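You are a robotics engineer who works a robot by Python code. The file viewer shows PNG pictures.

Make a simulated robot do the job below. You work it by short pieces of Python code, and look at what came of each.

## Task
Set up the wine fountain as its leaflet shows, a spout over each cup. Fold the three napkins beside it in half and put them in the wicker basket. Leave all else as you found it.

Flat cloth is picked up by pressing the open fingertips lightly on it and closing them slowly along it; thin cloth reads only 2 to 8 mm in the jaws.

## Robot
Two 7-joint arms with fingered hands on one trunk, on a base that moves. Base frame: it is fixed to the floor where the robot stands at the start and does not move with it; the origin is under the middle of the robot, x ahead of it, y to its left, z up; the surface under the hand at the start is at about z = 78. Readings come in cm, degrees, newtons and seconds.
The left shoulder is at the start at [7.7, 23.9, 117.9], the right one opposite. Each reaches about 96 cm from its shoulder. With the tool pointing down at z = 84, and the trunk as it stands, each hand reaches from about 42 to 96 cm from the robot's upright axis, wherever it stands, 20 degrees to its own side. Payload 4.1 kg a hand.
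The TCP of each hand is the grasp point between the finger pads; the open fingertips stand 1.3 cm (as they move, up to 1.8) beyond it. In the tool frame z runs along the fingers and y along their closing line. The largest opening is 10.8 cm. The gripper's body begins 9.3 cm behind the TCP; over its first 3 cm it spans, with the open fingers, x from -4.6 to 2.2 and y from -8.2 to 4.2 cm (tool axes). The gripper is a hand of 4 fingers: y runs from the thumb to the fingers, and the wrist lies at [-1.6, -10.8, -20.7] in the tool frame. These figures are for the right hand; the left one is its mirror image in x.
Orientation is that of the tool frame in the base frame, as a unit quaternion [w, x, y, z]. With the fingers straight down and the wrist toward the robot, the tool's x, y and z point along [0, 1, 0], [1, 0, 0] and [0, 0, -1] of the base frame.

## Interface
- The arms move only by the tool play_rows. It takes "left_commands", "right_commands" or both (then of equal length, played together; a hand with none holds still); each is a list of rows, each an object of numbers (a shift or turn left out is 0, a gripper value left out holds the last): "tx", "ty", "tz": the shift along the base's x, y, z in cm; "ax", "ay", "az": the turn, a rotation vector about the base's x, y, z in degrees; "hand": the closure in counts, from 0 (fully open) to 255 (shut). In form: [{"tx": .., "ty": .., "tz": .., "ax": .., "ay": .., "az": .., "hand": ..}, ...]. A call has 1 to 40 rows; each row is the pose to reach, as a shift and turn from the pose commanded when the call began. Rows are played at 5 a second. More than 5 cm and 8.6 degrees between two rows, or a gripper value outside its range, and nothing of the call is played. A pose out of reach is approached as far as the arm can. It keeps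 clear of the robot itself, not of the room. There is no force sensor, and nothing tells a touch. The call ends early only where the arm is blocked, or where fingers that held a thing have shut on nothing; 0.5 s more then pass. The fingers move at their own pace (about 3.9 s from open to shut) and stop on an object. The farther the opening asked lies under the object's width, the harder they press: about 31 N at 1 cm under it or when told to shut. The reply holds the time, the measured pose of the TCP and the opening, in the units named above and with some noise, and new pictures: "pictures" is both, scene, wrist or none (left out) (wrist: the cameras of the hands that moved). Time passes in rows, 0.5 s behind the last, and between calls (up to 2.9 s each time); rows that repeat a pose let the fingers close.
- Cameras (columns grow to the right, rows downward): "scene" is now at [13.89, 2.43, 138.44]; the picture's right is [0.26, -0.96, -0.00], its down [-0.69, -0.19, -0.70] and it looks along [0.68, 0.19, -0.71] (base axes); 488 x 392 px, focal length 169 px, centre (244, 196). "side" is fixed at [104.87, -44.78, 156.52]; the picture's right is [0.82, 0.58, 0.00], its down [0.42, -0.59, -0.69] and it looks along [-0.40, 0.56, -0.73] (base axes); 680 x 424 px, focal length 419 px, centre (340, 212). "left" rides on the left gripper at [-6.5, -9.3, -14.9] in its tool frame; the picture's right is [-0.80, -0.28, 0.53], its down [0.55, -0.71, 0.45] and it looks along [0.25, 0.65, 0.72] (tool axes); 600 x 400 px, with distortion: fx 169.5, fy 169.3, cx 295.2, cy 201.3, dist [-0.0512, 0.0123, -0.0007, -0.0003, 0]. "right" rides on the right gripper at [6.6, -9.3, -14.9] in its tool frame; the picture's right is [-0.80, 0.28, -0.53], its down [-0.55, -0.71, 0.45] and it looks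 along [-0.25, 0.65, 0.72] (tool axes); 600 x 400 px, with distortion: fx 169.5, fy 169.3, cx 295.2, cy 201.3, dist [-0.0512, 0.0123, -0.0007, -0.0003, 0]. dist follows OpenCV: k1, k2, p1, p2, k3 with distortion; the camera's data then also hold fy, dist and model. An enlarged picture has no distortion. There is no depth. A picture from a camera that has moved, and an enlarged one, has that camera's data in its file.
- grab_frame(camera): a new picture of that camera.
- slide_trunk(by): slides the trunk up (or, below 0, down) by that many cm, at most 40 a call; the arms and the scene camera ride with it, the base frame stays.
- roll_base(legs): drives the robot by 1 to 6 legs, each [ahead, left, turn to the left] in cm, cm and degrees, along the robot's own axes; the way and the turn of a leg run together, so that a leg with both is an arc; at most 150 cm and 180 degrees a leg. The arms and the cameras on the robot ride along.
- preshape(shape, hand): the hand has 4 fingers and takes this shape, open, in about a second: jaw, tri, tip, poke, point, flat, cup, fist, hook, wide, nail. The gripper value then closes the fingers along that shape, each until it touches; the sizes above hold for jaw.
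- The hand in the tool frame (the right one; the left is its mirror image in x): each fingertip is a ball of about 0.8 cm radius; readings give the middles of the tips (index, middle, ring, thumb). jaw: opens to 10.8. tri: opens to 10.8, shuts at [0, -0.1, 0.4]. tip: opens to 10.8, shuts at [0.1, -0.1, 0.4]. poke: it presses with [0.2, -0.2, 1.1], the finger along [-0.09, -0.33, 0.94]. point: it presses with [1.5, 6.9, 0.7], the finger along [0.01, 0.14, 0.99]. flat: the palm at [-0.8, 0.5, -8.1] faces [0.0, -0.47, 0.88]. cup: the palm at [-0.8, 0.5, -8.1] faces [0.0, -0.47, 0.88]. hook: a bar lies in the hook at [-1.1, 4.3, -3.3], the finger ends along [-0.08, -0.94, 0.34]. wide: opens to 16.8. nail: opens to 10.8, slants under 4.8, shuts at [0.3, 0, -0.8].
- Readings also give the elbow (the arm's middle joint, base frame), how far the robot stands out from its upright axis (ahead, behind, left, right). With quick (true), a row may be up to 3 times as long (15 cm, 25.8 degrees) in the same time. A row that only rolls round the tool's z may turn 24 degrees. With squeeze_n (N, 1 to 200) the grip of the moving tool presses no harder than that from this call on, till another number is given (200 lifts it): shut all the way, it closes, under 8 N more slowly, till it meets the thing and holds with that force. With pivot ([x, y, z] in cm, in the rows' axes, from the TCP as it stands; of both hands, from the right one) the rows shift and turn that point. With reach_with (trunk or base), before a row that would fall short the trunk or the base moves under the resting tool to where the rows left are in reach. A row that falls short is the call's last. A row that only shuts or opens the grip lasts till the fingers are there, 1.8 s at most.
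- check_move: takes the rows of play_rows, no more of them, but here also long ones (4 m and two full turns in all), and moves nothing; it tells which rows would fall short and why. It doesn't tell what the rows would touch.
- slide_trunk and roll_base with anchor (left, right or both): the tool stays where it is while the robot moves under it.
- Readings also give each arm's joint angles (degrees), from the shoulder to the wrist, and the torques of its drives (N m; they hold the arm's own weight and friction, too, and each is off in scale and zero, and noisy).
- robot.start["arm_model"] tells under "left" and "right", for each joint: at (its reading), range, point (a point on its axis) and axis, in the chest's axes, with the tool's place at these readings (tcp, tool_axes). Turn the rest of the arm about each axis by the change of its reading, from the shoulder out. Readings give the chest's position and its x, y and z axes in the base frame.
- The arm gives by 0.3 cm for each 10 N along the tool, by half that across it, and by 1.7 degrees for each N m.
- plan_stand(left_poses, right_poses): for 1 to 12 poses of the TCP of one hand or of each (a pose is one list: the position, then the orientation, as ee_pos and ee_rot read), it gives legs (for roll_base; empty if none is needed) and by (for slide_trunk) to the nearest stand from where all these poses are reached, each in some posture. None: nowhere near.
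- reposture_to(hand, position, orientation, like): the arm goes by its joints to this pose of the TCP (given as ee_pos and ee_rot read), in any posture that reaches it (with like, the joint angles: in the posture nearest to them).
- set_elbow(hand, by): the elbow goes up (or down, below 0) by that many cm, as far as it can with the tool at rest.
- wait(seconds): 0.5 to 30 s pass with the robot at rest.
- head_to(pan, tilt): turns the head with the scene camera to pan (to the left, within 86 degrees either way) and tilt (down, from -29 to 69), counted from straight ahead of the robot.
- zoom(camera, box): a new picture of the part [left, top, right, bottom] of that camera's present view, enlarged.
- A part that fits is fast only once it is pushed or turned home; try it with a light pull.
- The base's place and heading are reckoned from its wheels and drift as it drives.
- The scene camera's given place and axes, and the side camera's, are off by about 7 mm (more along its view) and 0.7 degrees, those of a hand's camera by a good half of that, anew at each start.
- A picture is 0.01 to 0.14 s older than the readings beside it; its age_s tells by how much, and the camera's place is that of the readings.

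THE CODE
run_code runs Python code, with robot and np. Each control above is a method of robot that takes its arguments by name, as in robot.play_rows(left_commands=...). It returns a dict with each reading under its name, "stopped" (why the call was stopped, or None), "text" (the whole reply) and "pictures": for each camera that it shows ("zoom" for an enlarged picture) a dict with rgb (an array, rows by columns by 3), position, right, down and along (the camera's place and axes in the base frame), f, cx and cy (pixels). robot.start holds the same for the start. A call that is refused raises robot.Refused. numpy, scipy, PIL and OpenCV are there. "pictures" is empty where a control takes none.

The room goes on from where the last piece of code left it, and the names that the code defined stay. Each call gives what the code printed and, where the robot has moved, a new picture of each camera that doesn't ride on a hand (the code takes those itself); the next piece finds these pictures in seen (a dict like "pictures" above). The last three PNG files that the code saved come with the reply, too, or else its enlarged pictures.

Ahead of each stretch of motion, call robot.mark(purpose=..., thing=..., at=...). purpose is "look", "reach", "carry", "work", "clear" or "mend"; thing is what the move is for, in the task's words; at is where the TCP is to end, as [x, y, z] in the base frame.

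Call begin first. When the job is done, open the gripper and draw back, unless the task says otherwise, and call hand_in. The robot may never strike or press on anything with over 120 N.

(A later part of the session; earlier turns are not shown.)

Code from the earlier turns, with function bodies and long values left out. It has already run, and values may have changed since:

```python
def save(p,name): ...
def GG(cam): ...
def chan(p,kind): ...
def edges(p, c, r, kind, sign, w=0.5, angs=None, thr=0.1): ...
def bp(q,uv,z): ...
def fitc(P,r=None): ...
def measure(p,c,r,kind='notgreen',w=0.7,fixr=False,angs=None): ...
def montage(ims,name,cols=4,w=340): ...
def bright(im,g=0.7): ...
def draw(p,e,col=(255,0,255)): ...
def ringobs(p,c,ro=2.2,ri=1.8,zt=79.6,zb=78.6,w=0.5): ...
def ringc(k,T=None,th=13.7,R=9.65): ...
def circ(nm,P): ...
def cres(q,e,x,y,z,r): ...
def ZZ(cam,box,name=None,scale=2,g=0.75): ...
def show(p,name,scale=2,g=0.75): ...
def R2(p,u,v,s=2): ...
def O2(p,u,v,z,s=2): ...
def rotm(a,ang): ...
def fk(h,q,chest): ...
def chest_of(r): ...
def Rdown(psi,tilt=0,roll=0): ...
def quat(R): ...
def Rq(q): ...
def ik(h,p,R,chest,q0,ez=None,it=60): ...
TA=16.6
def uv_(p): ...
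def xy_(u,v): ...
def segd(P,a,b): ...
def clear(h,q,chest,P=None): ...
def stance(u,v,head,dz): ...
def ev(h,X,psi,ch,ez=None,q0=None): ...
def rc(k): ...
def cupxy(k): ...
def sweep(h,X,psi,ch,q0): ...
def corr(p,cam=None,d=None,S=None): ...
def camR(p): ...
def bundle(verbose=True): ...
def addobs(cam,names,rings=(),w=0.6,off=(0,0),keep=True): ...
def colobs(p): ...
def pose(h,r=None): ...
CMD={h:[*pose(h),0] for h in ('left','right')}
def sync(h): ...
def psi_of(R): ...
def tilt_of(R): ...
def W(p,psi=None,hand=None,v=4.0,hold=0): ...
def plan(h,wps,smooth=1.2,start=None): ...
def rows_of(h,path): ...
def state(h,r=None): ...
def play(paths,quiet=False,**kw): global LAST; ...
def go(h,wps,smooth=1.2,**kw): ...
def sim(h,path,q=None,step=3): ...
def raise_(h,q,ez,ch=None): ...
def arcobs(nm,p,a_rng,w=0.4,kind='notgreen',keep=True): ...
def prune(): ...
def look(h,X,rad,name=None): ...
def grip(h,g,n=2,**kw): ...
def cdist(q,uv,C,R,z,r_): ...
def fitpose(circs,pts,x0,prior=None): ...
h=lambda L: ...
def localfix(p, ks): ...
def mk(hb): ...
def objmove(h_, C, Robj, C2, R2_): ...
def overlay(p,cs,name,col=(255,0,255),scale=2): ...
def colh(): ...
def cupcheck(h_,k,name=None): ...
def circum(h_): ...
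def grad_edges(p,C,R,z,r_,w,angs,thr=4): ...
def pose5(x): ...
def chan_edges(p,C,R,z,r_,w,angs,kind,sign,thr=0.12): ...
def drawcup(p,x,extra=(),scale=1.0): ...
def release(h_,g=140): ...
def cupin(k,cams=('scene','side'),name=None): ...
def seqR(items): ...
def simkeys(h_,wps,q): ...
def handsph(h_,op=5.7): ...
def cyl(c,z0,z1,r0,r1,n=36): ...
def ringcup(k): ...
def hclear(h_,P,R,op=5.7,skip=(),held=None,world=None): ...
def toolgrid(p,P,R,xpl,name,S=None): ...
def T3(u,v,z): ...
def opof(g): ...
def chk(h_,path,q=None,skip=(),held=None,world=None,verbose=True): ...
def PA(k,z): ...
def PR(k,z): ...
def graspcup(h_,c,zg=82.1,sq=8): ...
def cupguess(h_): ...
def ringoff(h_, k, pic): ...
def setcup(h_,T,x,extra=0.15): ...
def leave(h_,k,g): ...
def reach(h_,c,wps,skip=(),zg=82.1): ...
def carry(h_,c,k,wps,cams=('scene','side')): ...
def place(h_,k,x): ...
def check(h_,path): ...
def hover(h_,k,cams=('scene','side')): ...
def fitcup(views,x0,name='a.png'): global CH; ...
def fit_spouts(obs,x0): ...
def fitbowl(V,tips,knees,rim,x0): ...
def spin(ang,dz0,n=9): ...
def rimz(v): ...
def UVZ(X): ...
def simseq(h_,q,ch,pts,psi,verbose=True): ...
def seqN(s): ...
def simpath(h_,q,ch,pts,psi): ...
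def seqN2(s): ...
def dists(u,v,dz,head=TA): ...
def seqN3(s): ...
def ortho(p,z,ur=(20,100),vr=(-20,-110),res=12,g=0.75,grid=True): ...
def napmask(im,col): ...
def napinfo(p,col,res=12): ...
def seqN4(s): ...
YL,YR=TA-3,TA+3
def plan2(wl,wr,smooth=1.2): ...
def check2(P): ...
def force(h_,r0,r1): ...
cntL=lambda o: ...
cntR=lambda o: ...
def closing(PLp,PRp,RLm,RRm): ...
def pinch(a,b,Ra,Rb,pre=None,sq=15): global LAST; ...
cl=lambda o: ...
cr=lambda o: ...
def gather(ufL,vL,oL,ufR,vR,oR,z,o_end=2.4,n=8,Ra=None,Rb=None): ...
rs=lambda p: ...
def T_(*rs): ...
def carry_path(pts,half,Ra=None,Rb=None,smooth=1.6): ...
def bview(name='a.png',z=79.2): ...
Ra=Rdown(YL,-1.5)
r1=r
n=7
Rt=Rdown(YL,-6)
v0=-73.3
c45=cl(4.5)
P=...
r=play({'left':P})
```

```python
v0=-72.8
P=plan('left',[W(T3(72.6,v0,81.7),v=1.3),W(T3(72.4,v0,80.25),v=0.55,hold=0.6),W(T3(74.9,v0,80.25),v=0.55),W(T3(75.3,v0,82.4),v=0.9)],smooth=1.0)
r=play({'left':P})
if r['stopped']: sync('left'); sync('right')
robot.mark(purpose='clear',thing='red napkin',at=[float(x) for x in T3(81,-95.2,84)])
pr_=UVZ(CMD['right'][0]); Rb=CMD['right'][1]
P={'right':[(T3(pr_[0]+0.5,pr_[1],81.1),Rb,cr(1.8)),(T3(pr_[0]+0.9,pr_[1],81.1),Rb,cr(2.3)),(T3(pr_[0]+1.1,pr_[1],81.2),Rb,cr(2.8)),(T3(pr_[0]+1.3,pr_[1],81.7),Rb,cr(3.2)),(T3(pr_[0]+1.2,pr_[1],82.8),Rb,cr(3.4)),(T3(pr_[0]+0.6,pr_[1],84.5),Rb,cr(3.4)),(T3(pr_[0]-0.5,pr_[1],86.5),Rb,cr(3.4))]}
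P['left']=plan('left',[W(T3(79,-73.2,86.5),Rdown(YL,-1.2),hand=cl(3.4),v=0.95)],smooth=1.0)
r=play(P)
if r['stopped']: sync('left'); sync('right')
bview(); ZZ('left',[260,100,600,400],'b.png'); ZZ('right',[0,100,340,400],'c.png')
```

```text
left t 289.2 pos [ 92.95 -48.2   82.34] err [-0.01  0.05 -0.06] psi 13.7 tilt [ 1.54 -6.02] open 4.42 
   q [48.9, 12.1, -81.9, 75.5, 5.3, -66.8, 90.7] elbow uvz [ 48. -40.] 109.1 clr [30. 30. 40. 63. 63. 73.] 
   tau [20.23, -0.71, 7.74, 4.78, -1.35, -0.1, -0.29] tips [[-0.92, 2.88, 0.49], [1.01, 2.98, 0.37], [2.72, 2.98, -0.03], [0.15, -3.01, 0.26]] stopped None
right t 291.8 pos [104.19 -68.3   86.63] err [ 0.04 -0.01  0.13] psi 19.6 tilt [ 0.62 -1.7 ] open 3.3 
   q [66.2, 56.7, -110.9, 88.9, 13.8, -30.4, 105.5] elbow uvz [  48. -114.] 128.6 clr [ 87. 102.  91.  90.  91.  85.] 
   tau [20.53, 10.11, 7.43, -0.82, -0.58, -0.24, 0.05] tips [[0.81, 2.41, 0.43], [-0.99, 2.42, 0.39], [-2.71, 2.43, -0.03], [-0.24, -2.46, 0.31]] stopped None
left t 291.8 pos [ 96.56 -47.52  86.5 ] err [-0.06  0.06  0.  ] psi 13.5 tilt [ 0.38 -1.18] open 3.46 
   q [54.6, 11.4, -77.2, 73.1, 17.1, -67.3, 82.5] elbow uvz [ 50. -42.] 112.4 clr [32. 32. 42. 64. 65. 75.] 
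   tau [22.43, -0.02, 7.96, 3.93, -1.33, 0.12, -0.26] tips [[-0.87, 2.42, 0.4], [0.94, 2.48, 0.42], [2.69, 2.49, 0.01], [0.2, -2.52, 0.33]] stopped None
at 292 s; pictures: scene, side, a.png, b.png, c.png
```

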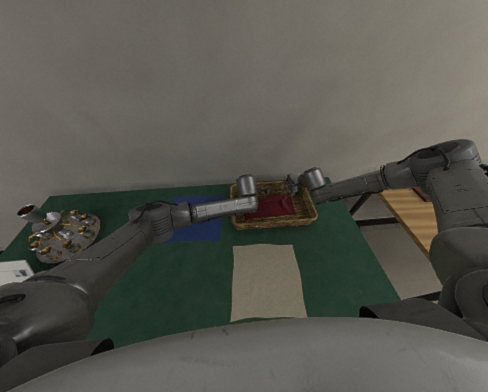

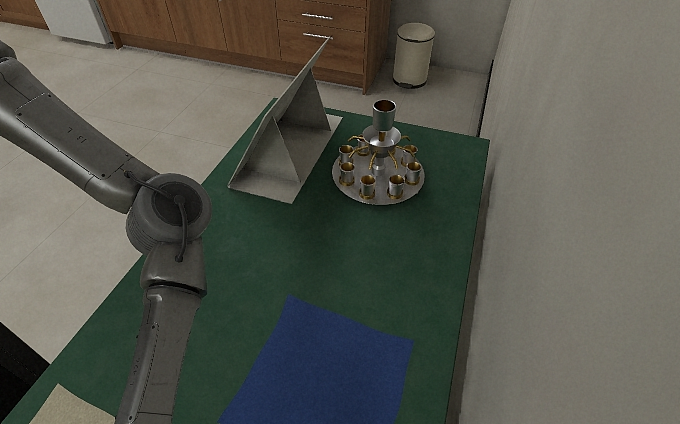

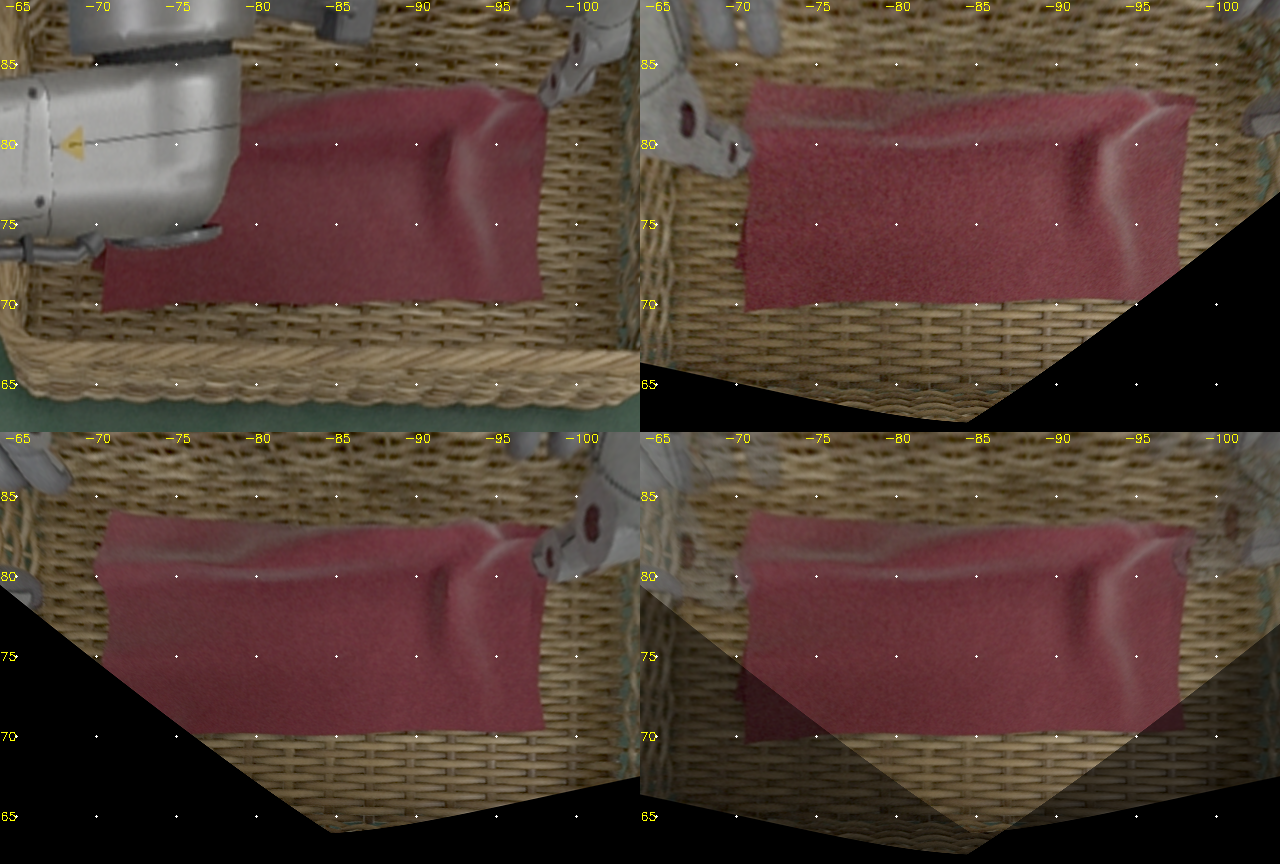

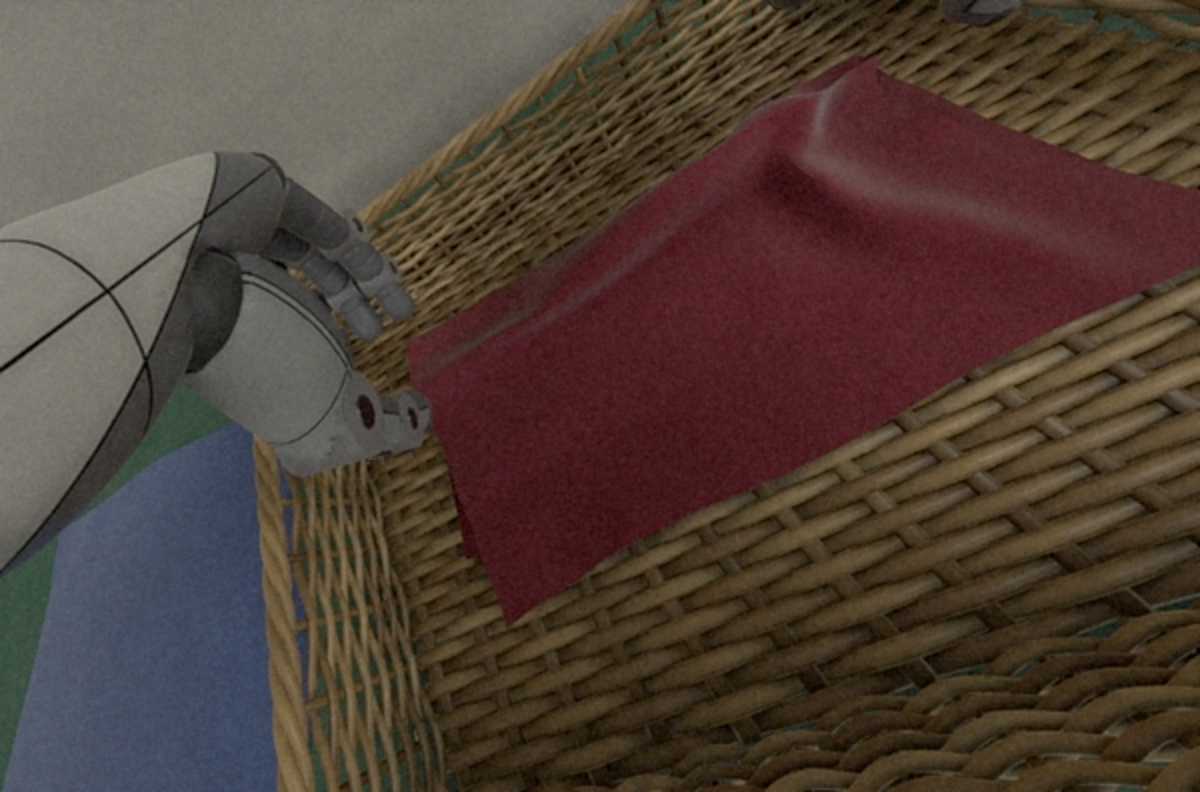

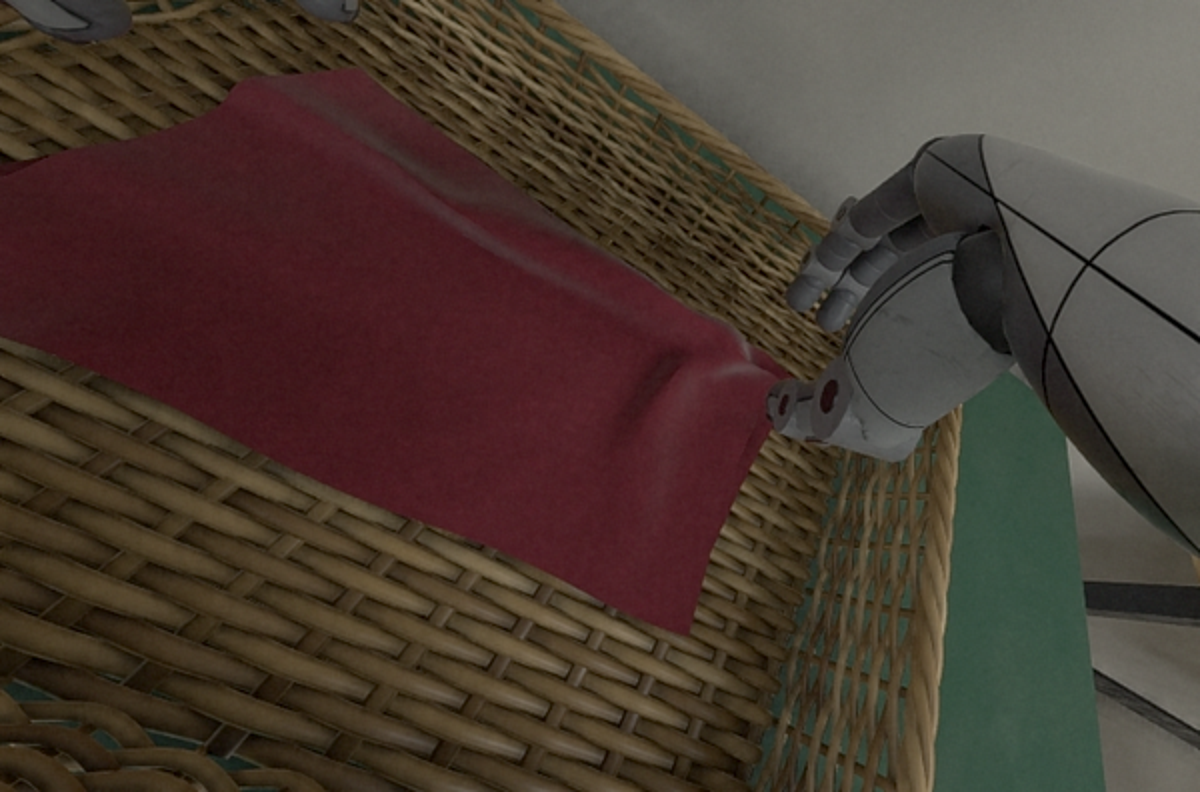

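```python
def approach(via,L,R,Ra,Rb,o,zend=80.2):
    wl=[W(T3(u,vl_,z),Ra,hand=cl(o),v=s) for u,vl_,vr_,z,s in via]+[W(T3(L[0]+0.8,L[1],82.6),Ra,hand=cl(o),v=3.2),W(T3(*L,zend),v=1.3)]
    wr=[W(T3(u,vr_,z),Rb,hand=cr(o),v=s) for u,vl_,vr_,z,s in via]+[W(T3(R[0]+0.8,R[1],82.6),Rb,hand=cr(o),v=3.2),W(T3(*R,zend),v=1.3)]
    return plan2(wl,wr,1.5)
CL_,CR_=(42.38,-65.3),(40.6,-87.9); ang=-4.8
Ra,Rb=Rdown(TA+ang-2,-1.2),Rdown(TA+ang+2,-1.8)
P=approach([(73,-71.5,-94,91,2.6),(57,-66.8,-89.5,90.5,3.4)],CL_,CR_,Ra,Rb,3.4)
P={'left':[(p,R,cl(3.4)) for p,R,g in P['left']],'right':[(p,R,cr(3.4)) for p,R,g in P['right']]}
t=check2(P); print(len(P['left']))
if t.startswith('every'):
    robot.mark(purpose='reach',thing='cream napkin',at=[float(x) for x in T3(*CR_,79.15)])
    r=play(P); r1=r
    pL_=GG('left'); pR_=GG('right'); pC=ZZ('scene',[205,235,325,331])
    ims=[ortho(p,78.3,(24,59),(-58,-95),17) for p in (pC,pL_,pR_)]; ims.append(ims[1]//2+ims[2]//2)
    save(np.vstack([np.hstack(ims[:2]),np.hstack(ims[2:])]),'a.png')
```

```text
every row is in reach
left fingertips at the last pose, as now bent (base frame): [[61.8, -50.9, 79.8], [61.5, -49.0, 79.8], [61.2, -47.3, 80.2], [56.8, -50.6, 79.8]]
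right fingertips at the last pose, as now bent (base frame): [[66.2, -71.3, 79.9], [66.6, -73.0, 79.9], [67.1, -74.7, 80.3], [61.7, -
18
left t 296.4 pos [ 59.21 -50.38  80.24] err [-0.06  0.09  0.04] psi 9.8 tilt [ 0.27 -1.28] open 3.46 
   q [27.1, 25.3, -101.4, 117.7, -17.4, -94.2, 101.0] elbow uvz [ 35. -29.] 101.8 clr [19. 20. 31. 54. 54. 64.] 
   tau [9.81, -0.64, 4.31, 7.27, -1.53, -0.22, -0.24] tips [[-0.87, 2.42, 0.4], [0.94, 2.48, 0.42], [2.69, 2.49, 0.01], [0.2, -2.52, 0.33]] stopped None
right t 296.4 pos [ 64.07 -72.68  80.28] err [ 0.05 -0.04  0.08] psi 13.8 tilt [ 0.7  -1.71] open 3.3 
   q [36.9, 56.7, -123.2, 127.8, -28.1, -83.7, 128.9] elbow uvz [  36. -118.] 115.9 clr [ 87. 101.  81.  79.  81.  74.] 
   tau [7.34, 10.1, 2.17, 6.09, -1.48, -0.41, -0.02] tips [[0.81, 2.41, 0.43], [-0.99, 2.42, 0.39], [-2.71, 2.43, -0.03], [-0.24, -2.46, 0.31]] stopped None
at 296 s; pictures: scene, side, a.png
```

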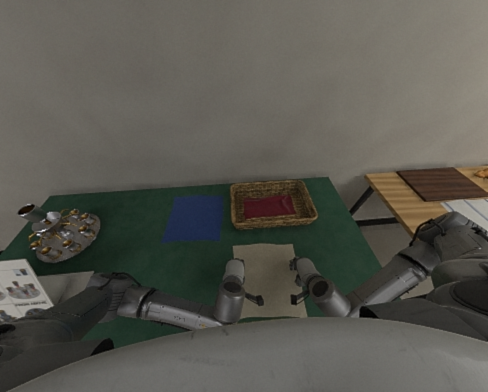

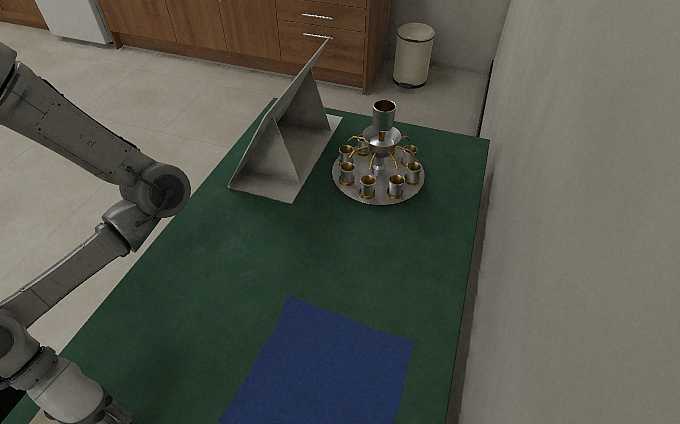

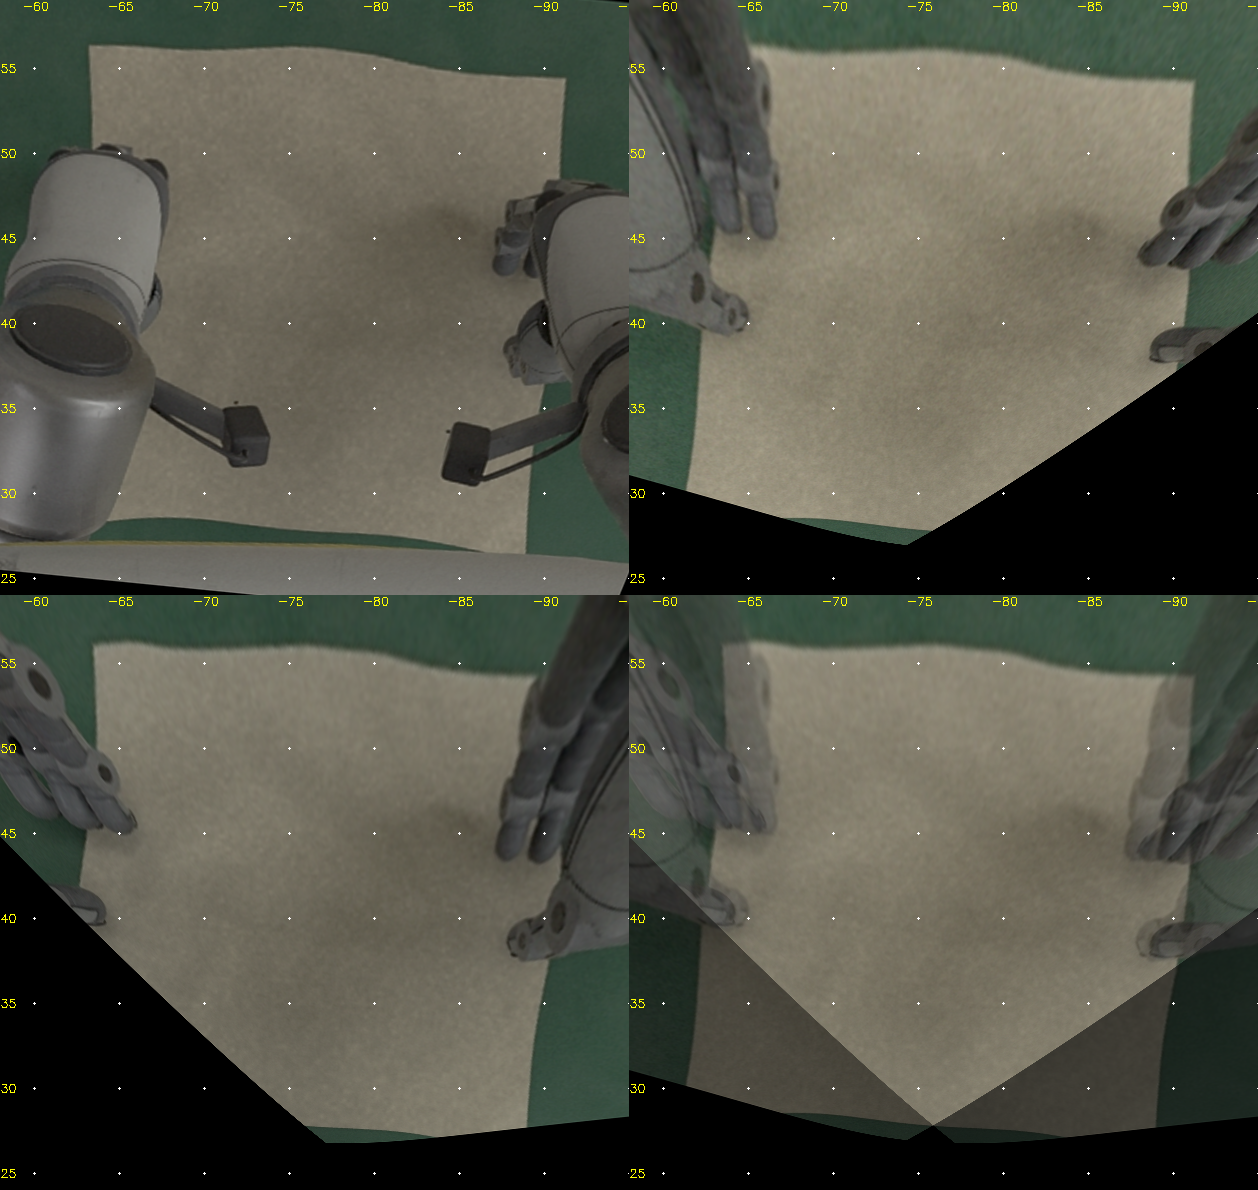

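```python
def push_pinch(L,R,ang,Ra,Rb,o,adv=2.0,n=7,zl=79.13,zr=79.17):
    d=np.array([np.cos(np.radians(ang)),np.sin(np.radians(ang))]); P={}
    for h_,c,Rm,cc,z in (('left',L,Ra,cl,zl),('right',R,Rb,cr,zr)):
        P[h_]=[(T3(*c,79.6),Rm,cc(o)),(T3(*c,z),Rm,cc(o)),(T3(*(np.array(c)+d*0.02),z),Rm,cc(o))]
        P[h_]+=[(T3(*(np.array(c)+d*adv*i/n),z-0.08*i/n),Rm,255) for i in range(1,n+1)]
        P[h_]+=[P[h_][-1]]
    r=play(P,squeeze_n=7)
    if r['stopped']: sync('left'); sync('right')
    return r
r=push_pinch(CL_,CR_,ang,Ra,Rb,3.4)
for h_ in ('left','right'): print(force(h_,r1,r),UVZ(pose(h_)[0]))
def cview(name='a.png'):
    pL_=GG('left'); pR_=GG('right'); pC=ZZ('scene',[205,235,325,331])
    ims=[ortho(p,78.3,(24,59),(-58,-95),17) for p in (pC,pL_,pR_)]; ims.append(ims[1]//2+ims[2]//2)
    save(np.vstack([np.hstack(ims[:2]),np.hstack(ims[2:])]),name)
cview(); ZZ('right',[0,30,330,250],'b.png'); ZZ('left',[270,30,600,250],'c.png')
```

```text
left t 299.0 pos [ 60.98 -50.05  79.39] err [-0.25  0.01  0.34] psi 9.8 tilt [ 0.13 -0.56] open 0.36 
   q [27.9, 25.4, -99.3, 115.3, -15.1, -91.0, 100.2] elbow uvz [ 36. -29.] 102.1 clr [19. 20. 31. 54. 54. 64.] 
   tau [11.32, 1.14, 4.93, 4.38, -1.34, -0.39, -0.27] tips [[-0.82, -0.24, 0.28], [1.0, 0.23, 0.27], [2.71, 0.04, 0.01], [0.15, -2.73, 0.42]] stopped None
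right t 299.0 pos [ 65.89 -72.27  79.25] err [-0.09 -0.04  0.16] psi 13.8 tilt [ 0.66 -1.39] open 0.13 
   q [38.6, 56.4, -122.2, 125.2, -25.7, -80.3, 129.5] elbow uvz [  37. -118.] 116.4 clr [ 87. 101.  81.  79.  81.  74.] 
   tau [9.29, 9.37, 3.14, 3.51, -0.9, -0.1, 0.04] tips [[0.82, -0.17, 0.27], [-1.0, 0.07, 0.28], [-2.68, 0.13, 0.02], [-0.01, -1.48, 0.25]] stopped None
[ 5.8 -0.9 -6.8] [ 44.1 -65.4  79.4]
[  6.4   2.3 -10.5] [ 42.5 -88.1  79.2]
at 300 s; pictures: scene, side, a.png, b.png, c.png
```

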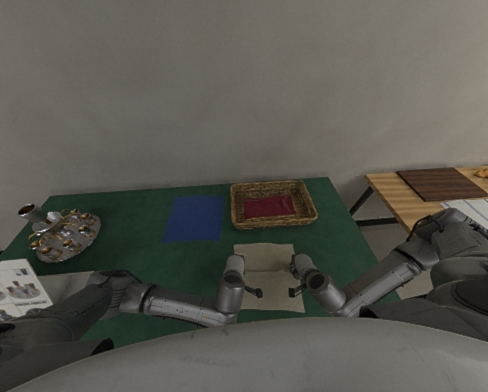

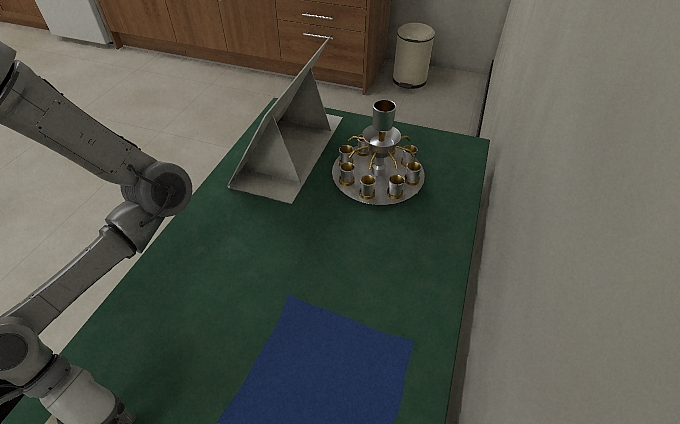

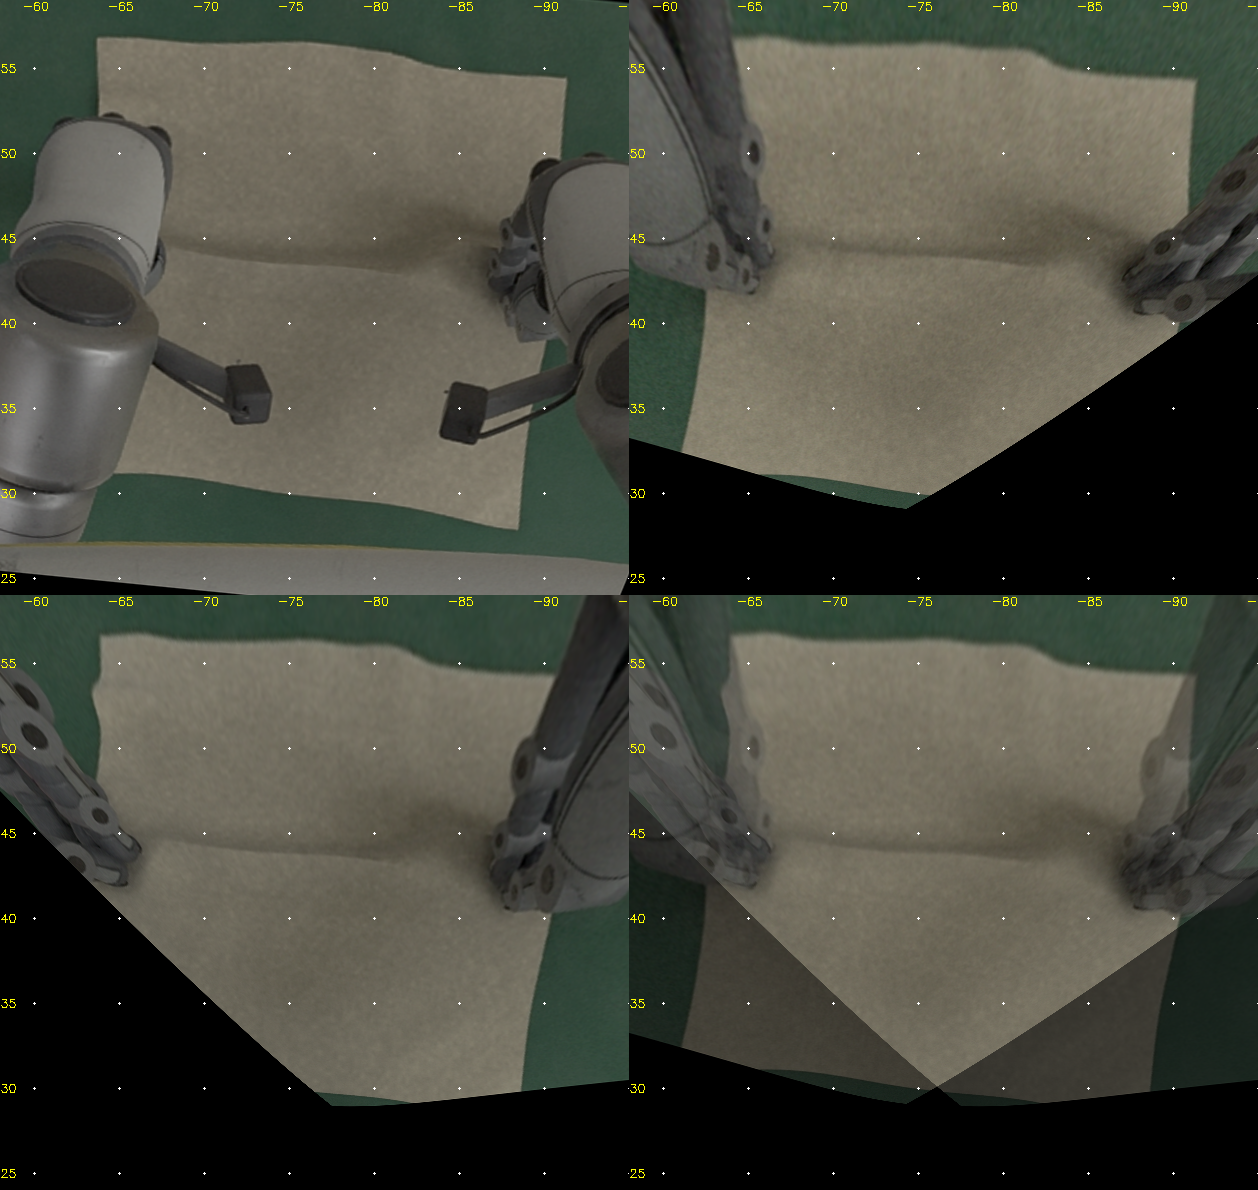

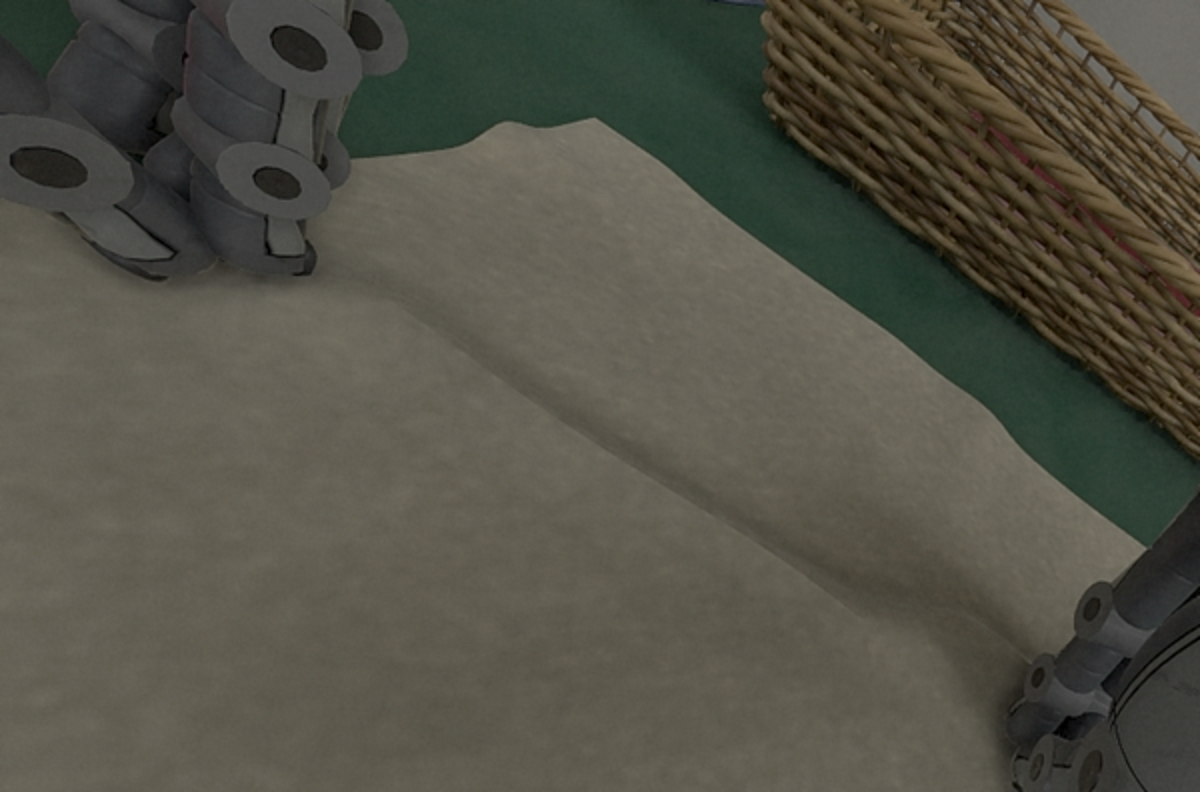

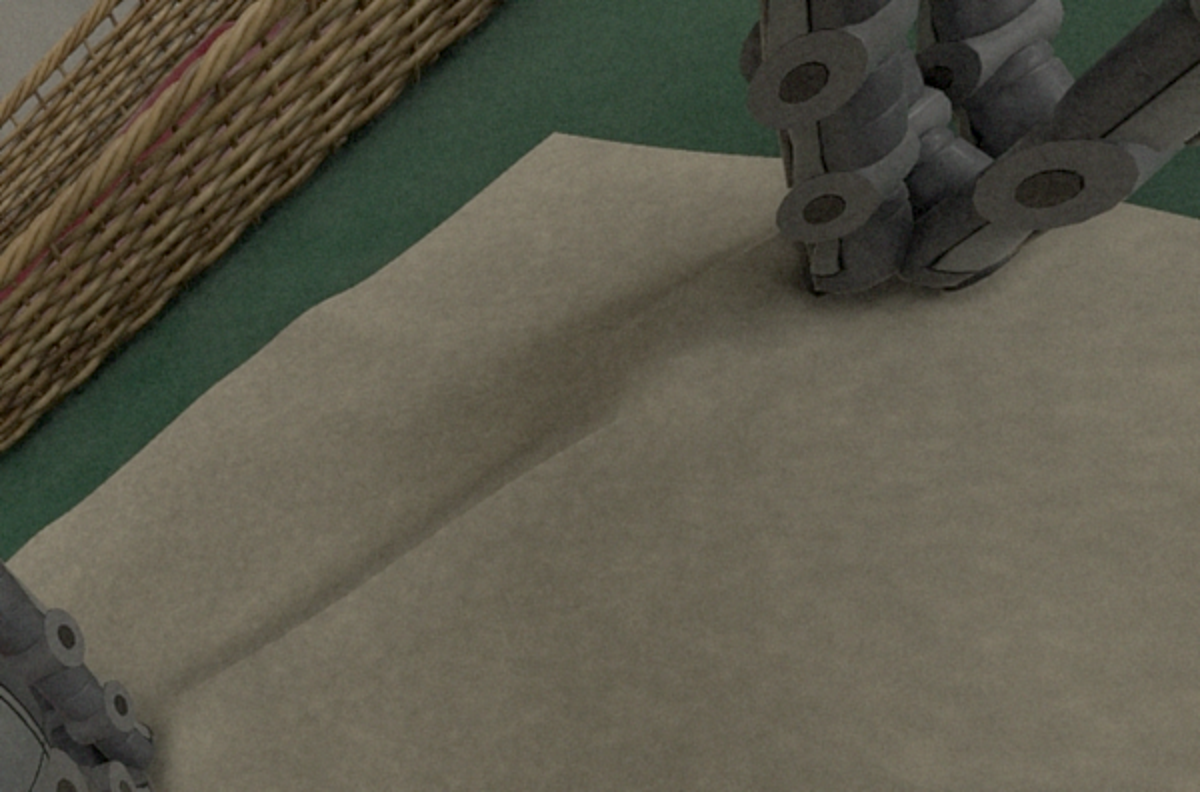

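```python
robot.mark(purpose='mend',thing='cream napkin',at=[float(x) for x in T3(43,-88.1,79.2)])
pl_,pr_=UVZ(pose('left')[0]),UVZ(pose('right')[0])
zs_=[80.0,81.0,81.7,81.9,81.9]; os_=[1.2,2.0,5.0,5.0,5.0]
P={'left':[(T3(pl_[0]-0.1*i,pl_[1],z),Ra,cl(o)) for i,(z,o) in enumerate(zip(zs_,os_))],'right':[(T3(pr_[0],pr_[1],z),Rb,cr(o)) for z,o in zip(zs_,os_)]}
r=play(P,squeeze_n=15); r1=r
if r['stopped']: sync('left'); sync('right')
cview(); ZZ('right',[0,30,360,270],'b.png'); ZZ('left',[240,30,600,270],'c.png')
```

```text
left t 301.1 pos [ 60.49 -50.11  81.91] err [-0.07  0.08  0.01] psi 9.8 tilt [ 0.27 -1.28] open 4.55 
   q [28.2, 25.5, -99.4, 119.7, -15.6, -95.3, 99.2] elbow uvz [ 36. -29.] 102.3 clr [19. 20. 31. 54. 54. 64.] 
   tau [9.79, -0.38, 4.34, 7.13, -1.57, -0.13, -0.21] tips [[-0.95, 3.26, 0.39], [0.91, 3.17, 0.43], [2.65, 3.34, -0.04], [0.3, -3.17, 0.26]] stopped None
right t 301.1 pos [ 66.   -72.3   81.95] err [ 0.1  -0.01  0.05] psi 13.8 tilt [ 0.7  -1.71] open 4.52 
   q [39.1, 58.6, -121.7, 129.9, -25.8, -82.5, 127.3] elbow uvz [  37. -118.] 117.6 clr [ 87. 101.  81.  79.  81.  75.] 
   tau [8.3, 9.02, 2.59, 5.68, -1.37, -0.51, -0.01] tips [[0.84, 3.2, 0.41], [-0.93, 3.23, 0.49], [-2.66, 3.27, 0.0], [-0.29, -3.17, 0.24]] stopped None
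at 301 s; pictures: scene, side, a.png, b.png, c.png
```

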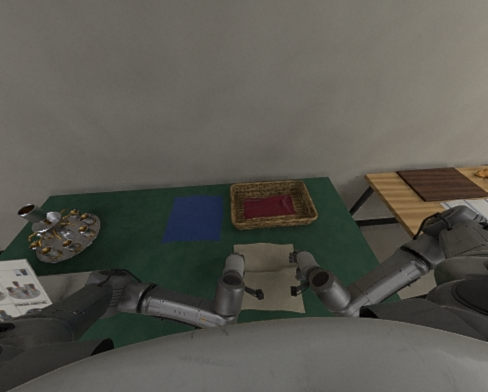

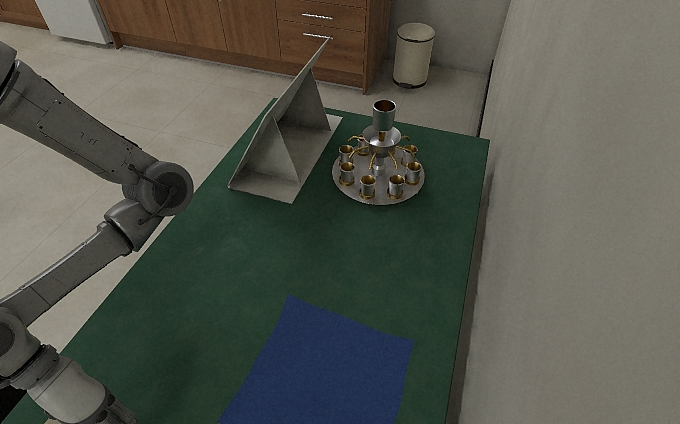

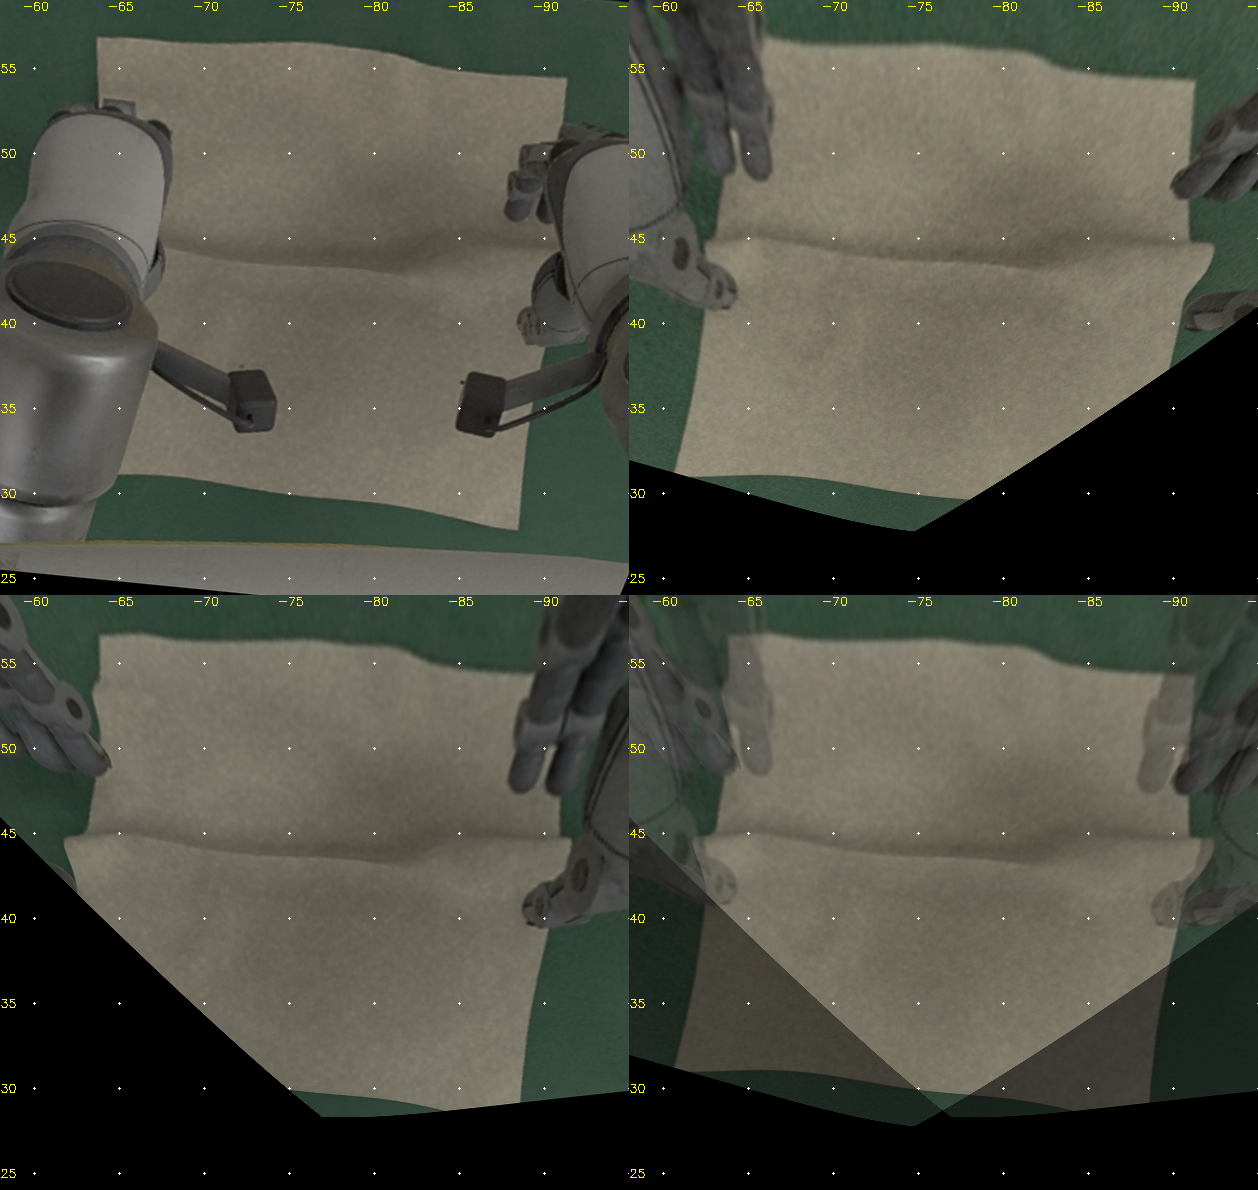

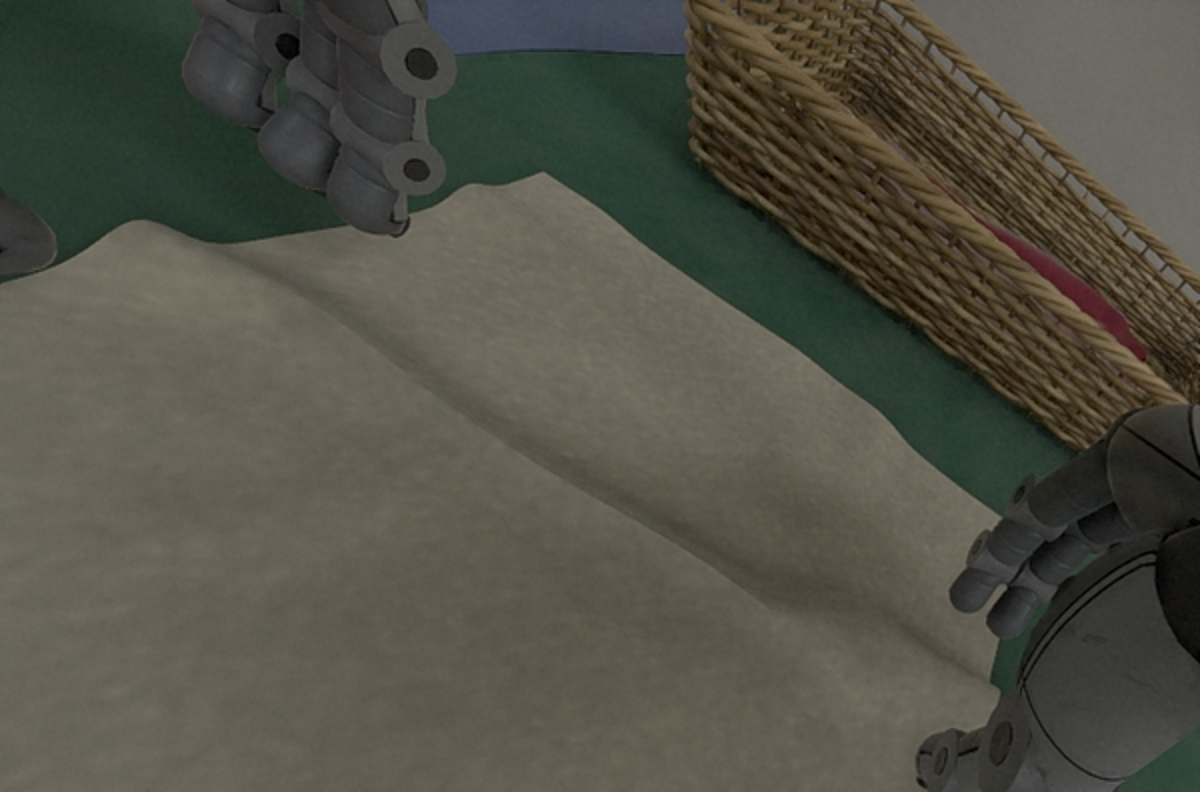

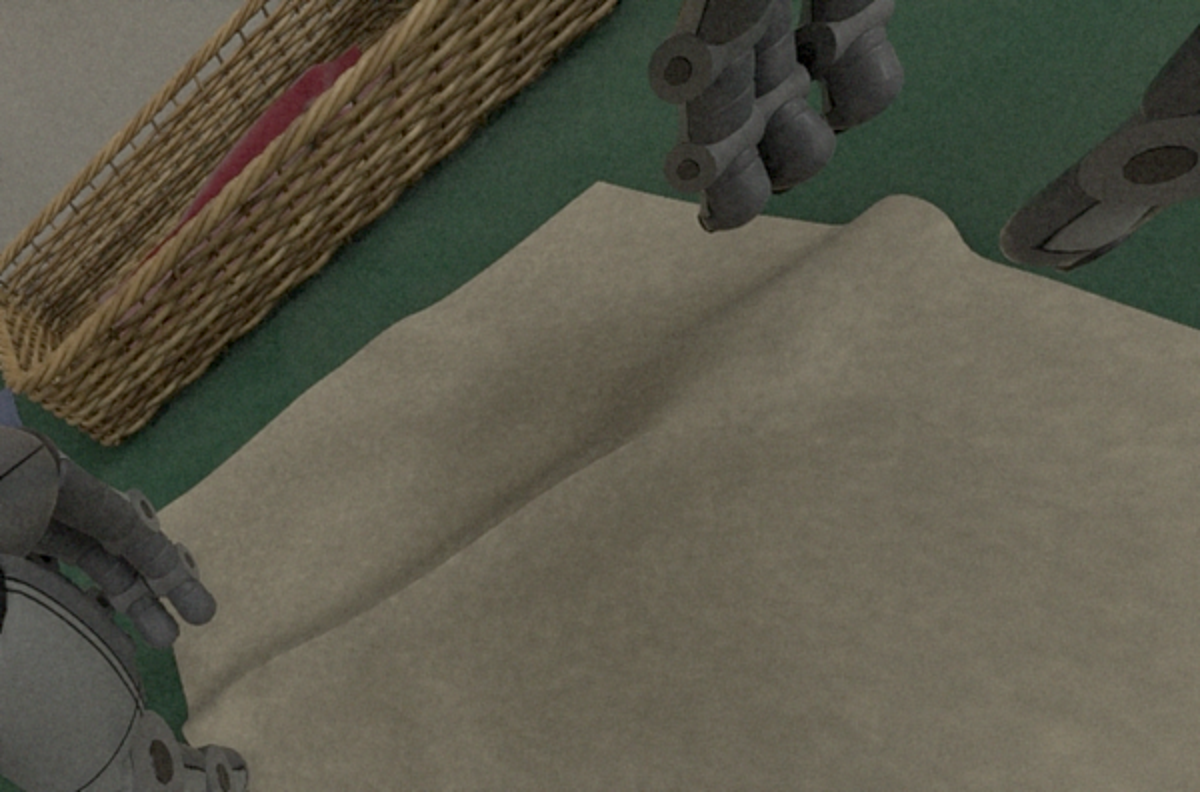

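```python
hr=ZZ('right',[0,30,360,270]); hl=ZZ('left',[240,30,600,270])
print('left crest',T_(R2(hr,140,219),R2(hl,184,735)))
print('right crest',T_(R2(hl,900,194),R2(hr,999,693)))
print('left feet',UVZ(O2(hr,222,243,78.3)),UVZ(O2(hr,50,266,78.3)))
print('right feet',UVZ(O2(hl,838,225,78.3)),UVZ(O2(hl,985,260,78.3)))
print('kink',T_(R2(hr,770,610),R2(hl,632,437)))
```

```text
left crest (array([ 43.9, -62.9,  79.4]), array([0.06, 0.06]))
right crest (array([ 43.6, -90.7,  79.8]), array([0., 0.]))
left feet [ 45.2 -63.   78.3] [ 42.1 -62.4  78.3]
right feet [ 45.  -90.9  78.3] [ 41.2 -90.5  78.3]
kink (array([ 43. , -81.6,  78.4]), array([0.13, 0.13]))
at 301 s; pictures: 841_zoom.png, 842_zoom.png
```

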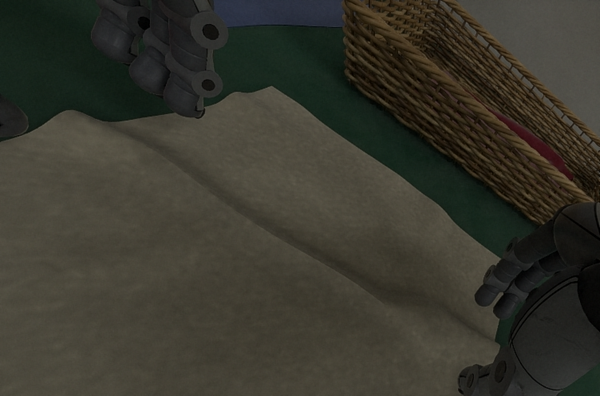

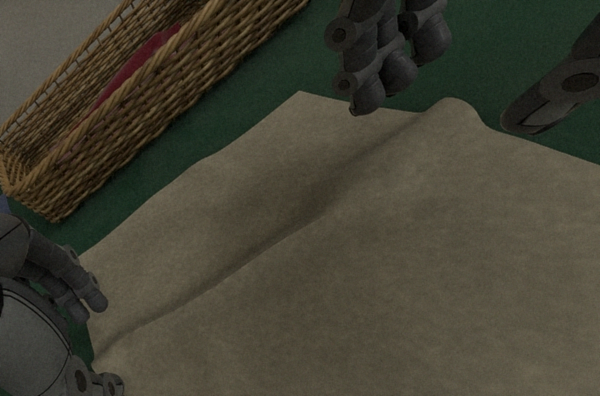

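```python
Ra,Rb=Rdown(TA+ang-2,0.2),Rdown(TA+ang+2,-0.3)
L0,R0=(43.9,-65.5),(41.9,-87.9)
P={'left':[(T3(*L0,z),Ra,cl(3.5)) for z in (81.4,80.7,80.0,79.45,79.05,79.05,79.05)],
   'right':[(T3(u,R0[1],z),Rb,cr(3.6)) for u,z in ((42.9,81.4),(42.9,80.7),(42.7,80.0),(42.4,79.45),(42.1,79.1),(41.7,79.05),(41.4,79.05))]}
r=play(P,squeeze_n=15)
if r['stopped']: sync('left'); sync('right')
for h_ in ('left','right'): print(force(h_,r1,r),UVZ(pose(h_)[0]))
cview(); ZZ('right',[0,30,330,250],'b.png'); ZZ('left',[270,30,600,250],'c.png')
```

```text
left t 302.9 pos [ 60.77 -50.16  79.3 ] err [-0.01  0.07  0.25] psi 9.8 tilt [-0.01  0.16] open 3.43 
   q [28.2, 25.2, -99.7, 115.5, -14.4, -91.3, 100.6] elbow uvz [ 36. -29.] 102.2 clr [19. 20. 31. 54. 54. 64.] 
   tau [8.69, -0.13, 2.62, 5.0, -0.27, -0.17, -0.32] tips [[-0.77, 2.41, 0.4], [1.0, 2.41, 0.35], [2.69, 2.5, 0.03], [0.17, -2.52, 0.3]] stopped None
right t 302.9 pos [ 65.03 -72.37  79.33] err [0.24 0.04 0.28] psi 13.9 tilt [ 0.06 -0.48] open 3.5 
   q [37.8, 56.3, -122.0, 126.1, -25.3, -81.2, 128.5] elbow uvz [  37. -118.] 116.1 clr [ 87. 101.  81.  79.  80.  74.] 
   tau [6.02, 9.09, 0.51, 5.56, -0.21, 0.39, -0.12] tips [[0.94, 2.61, 0.38], [-1.04, 2.61, 0.39], [-2.78, 2.71, 0.06], [-0.17, -2.22, 0.36]] stopped None
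[-0.2 -0.1 -7.1] [ 43.9 -65.4  79.3]
[-3.1  0.3 -5.5] [ 41.6 -87.9  79.3]
at 303 s; pictures: scene, side, a.png, b.png, c.png
```

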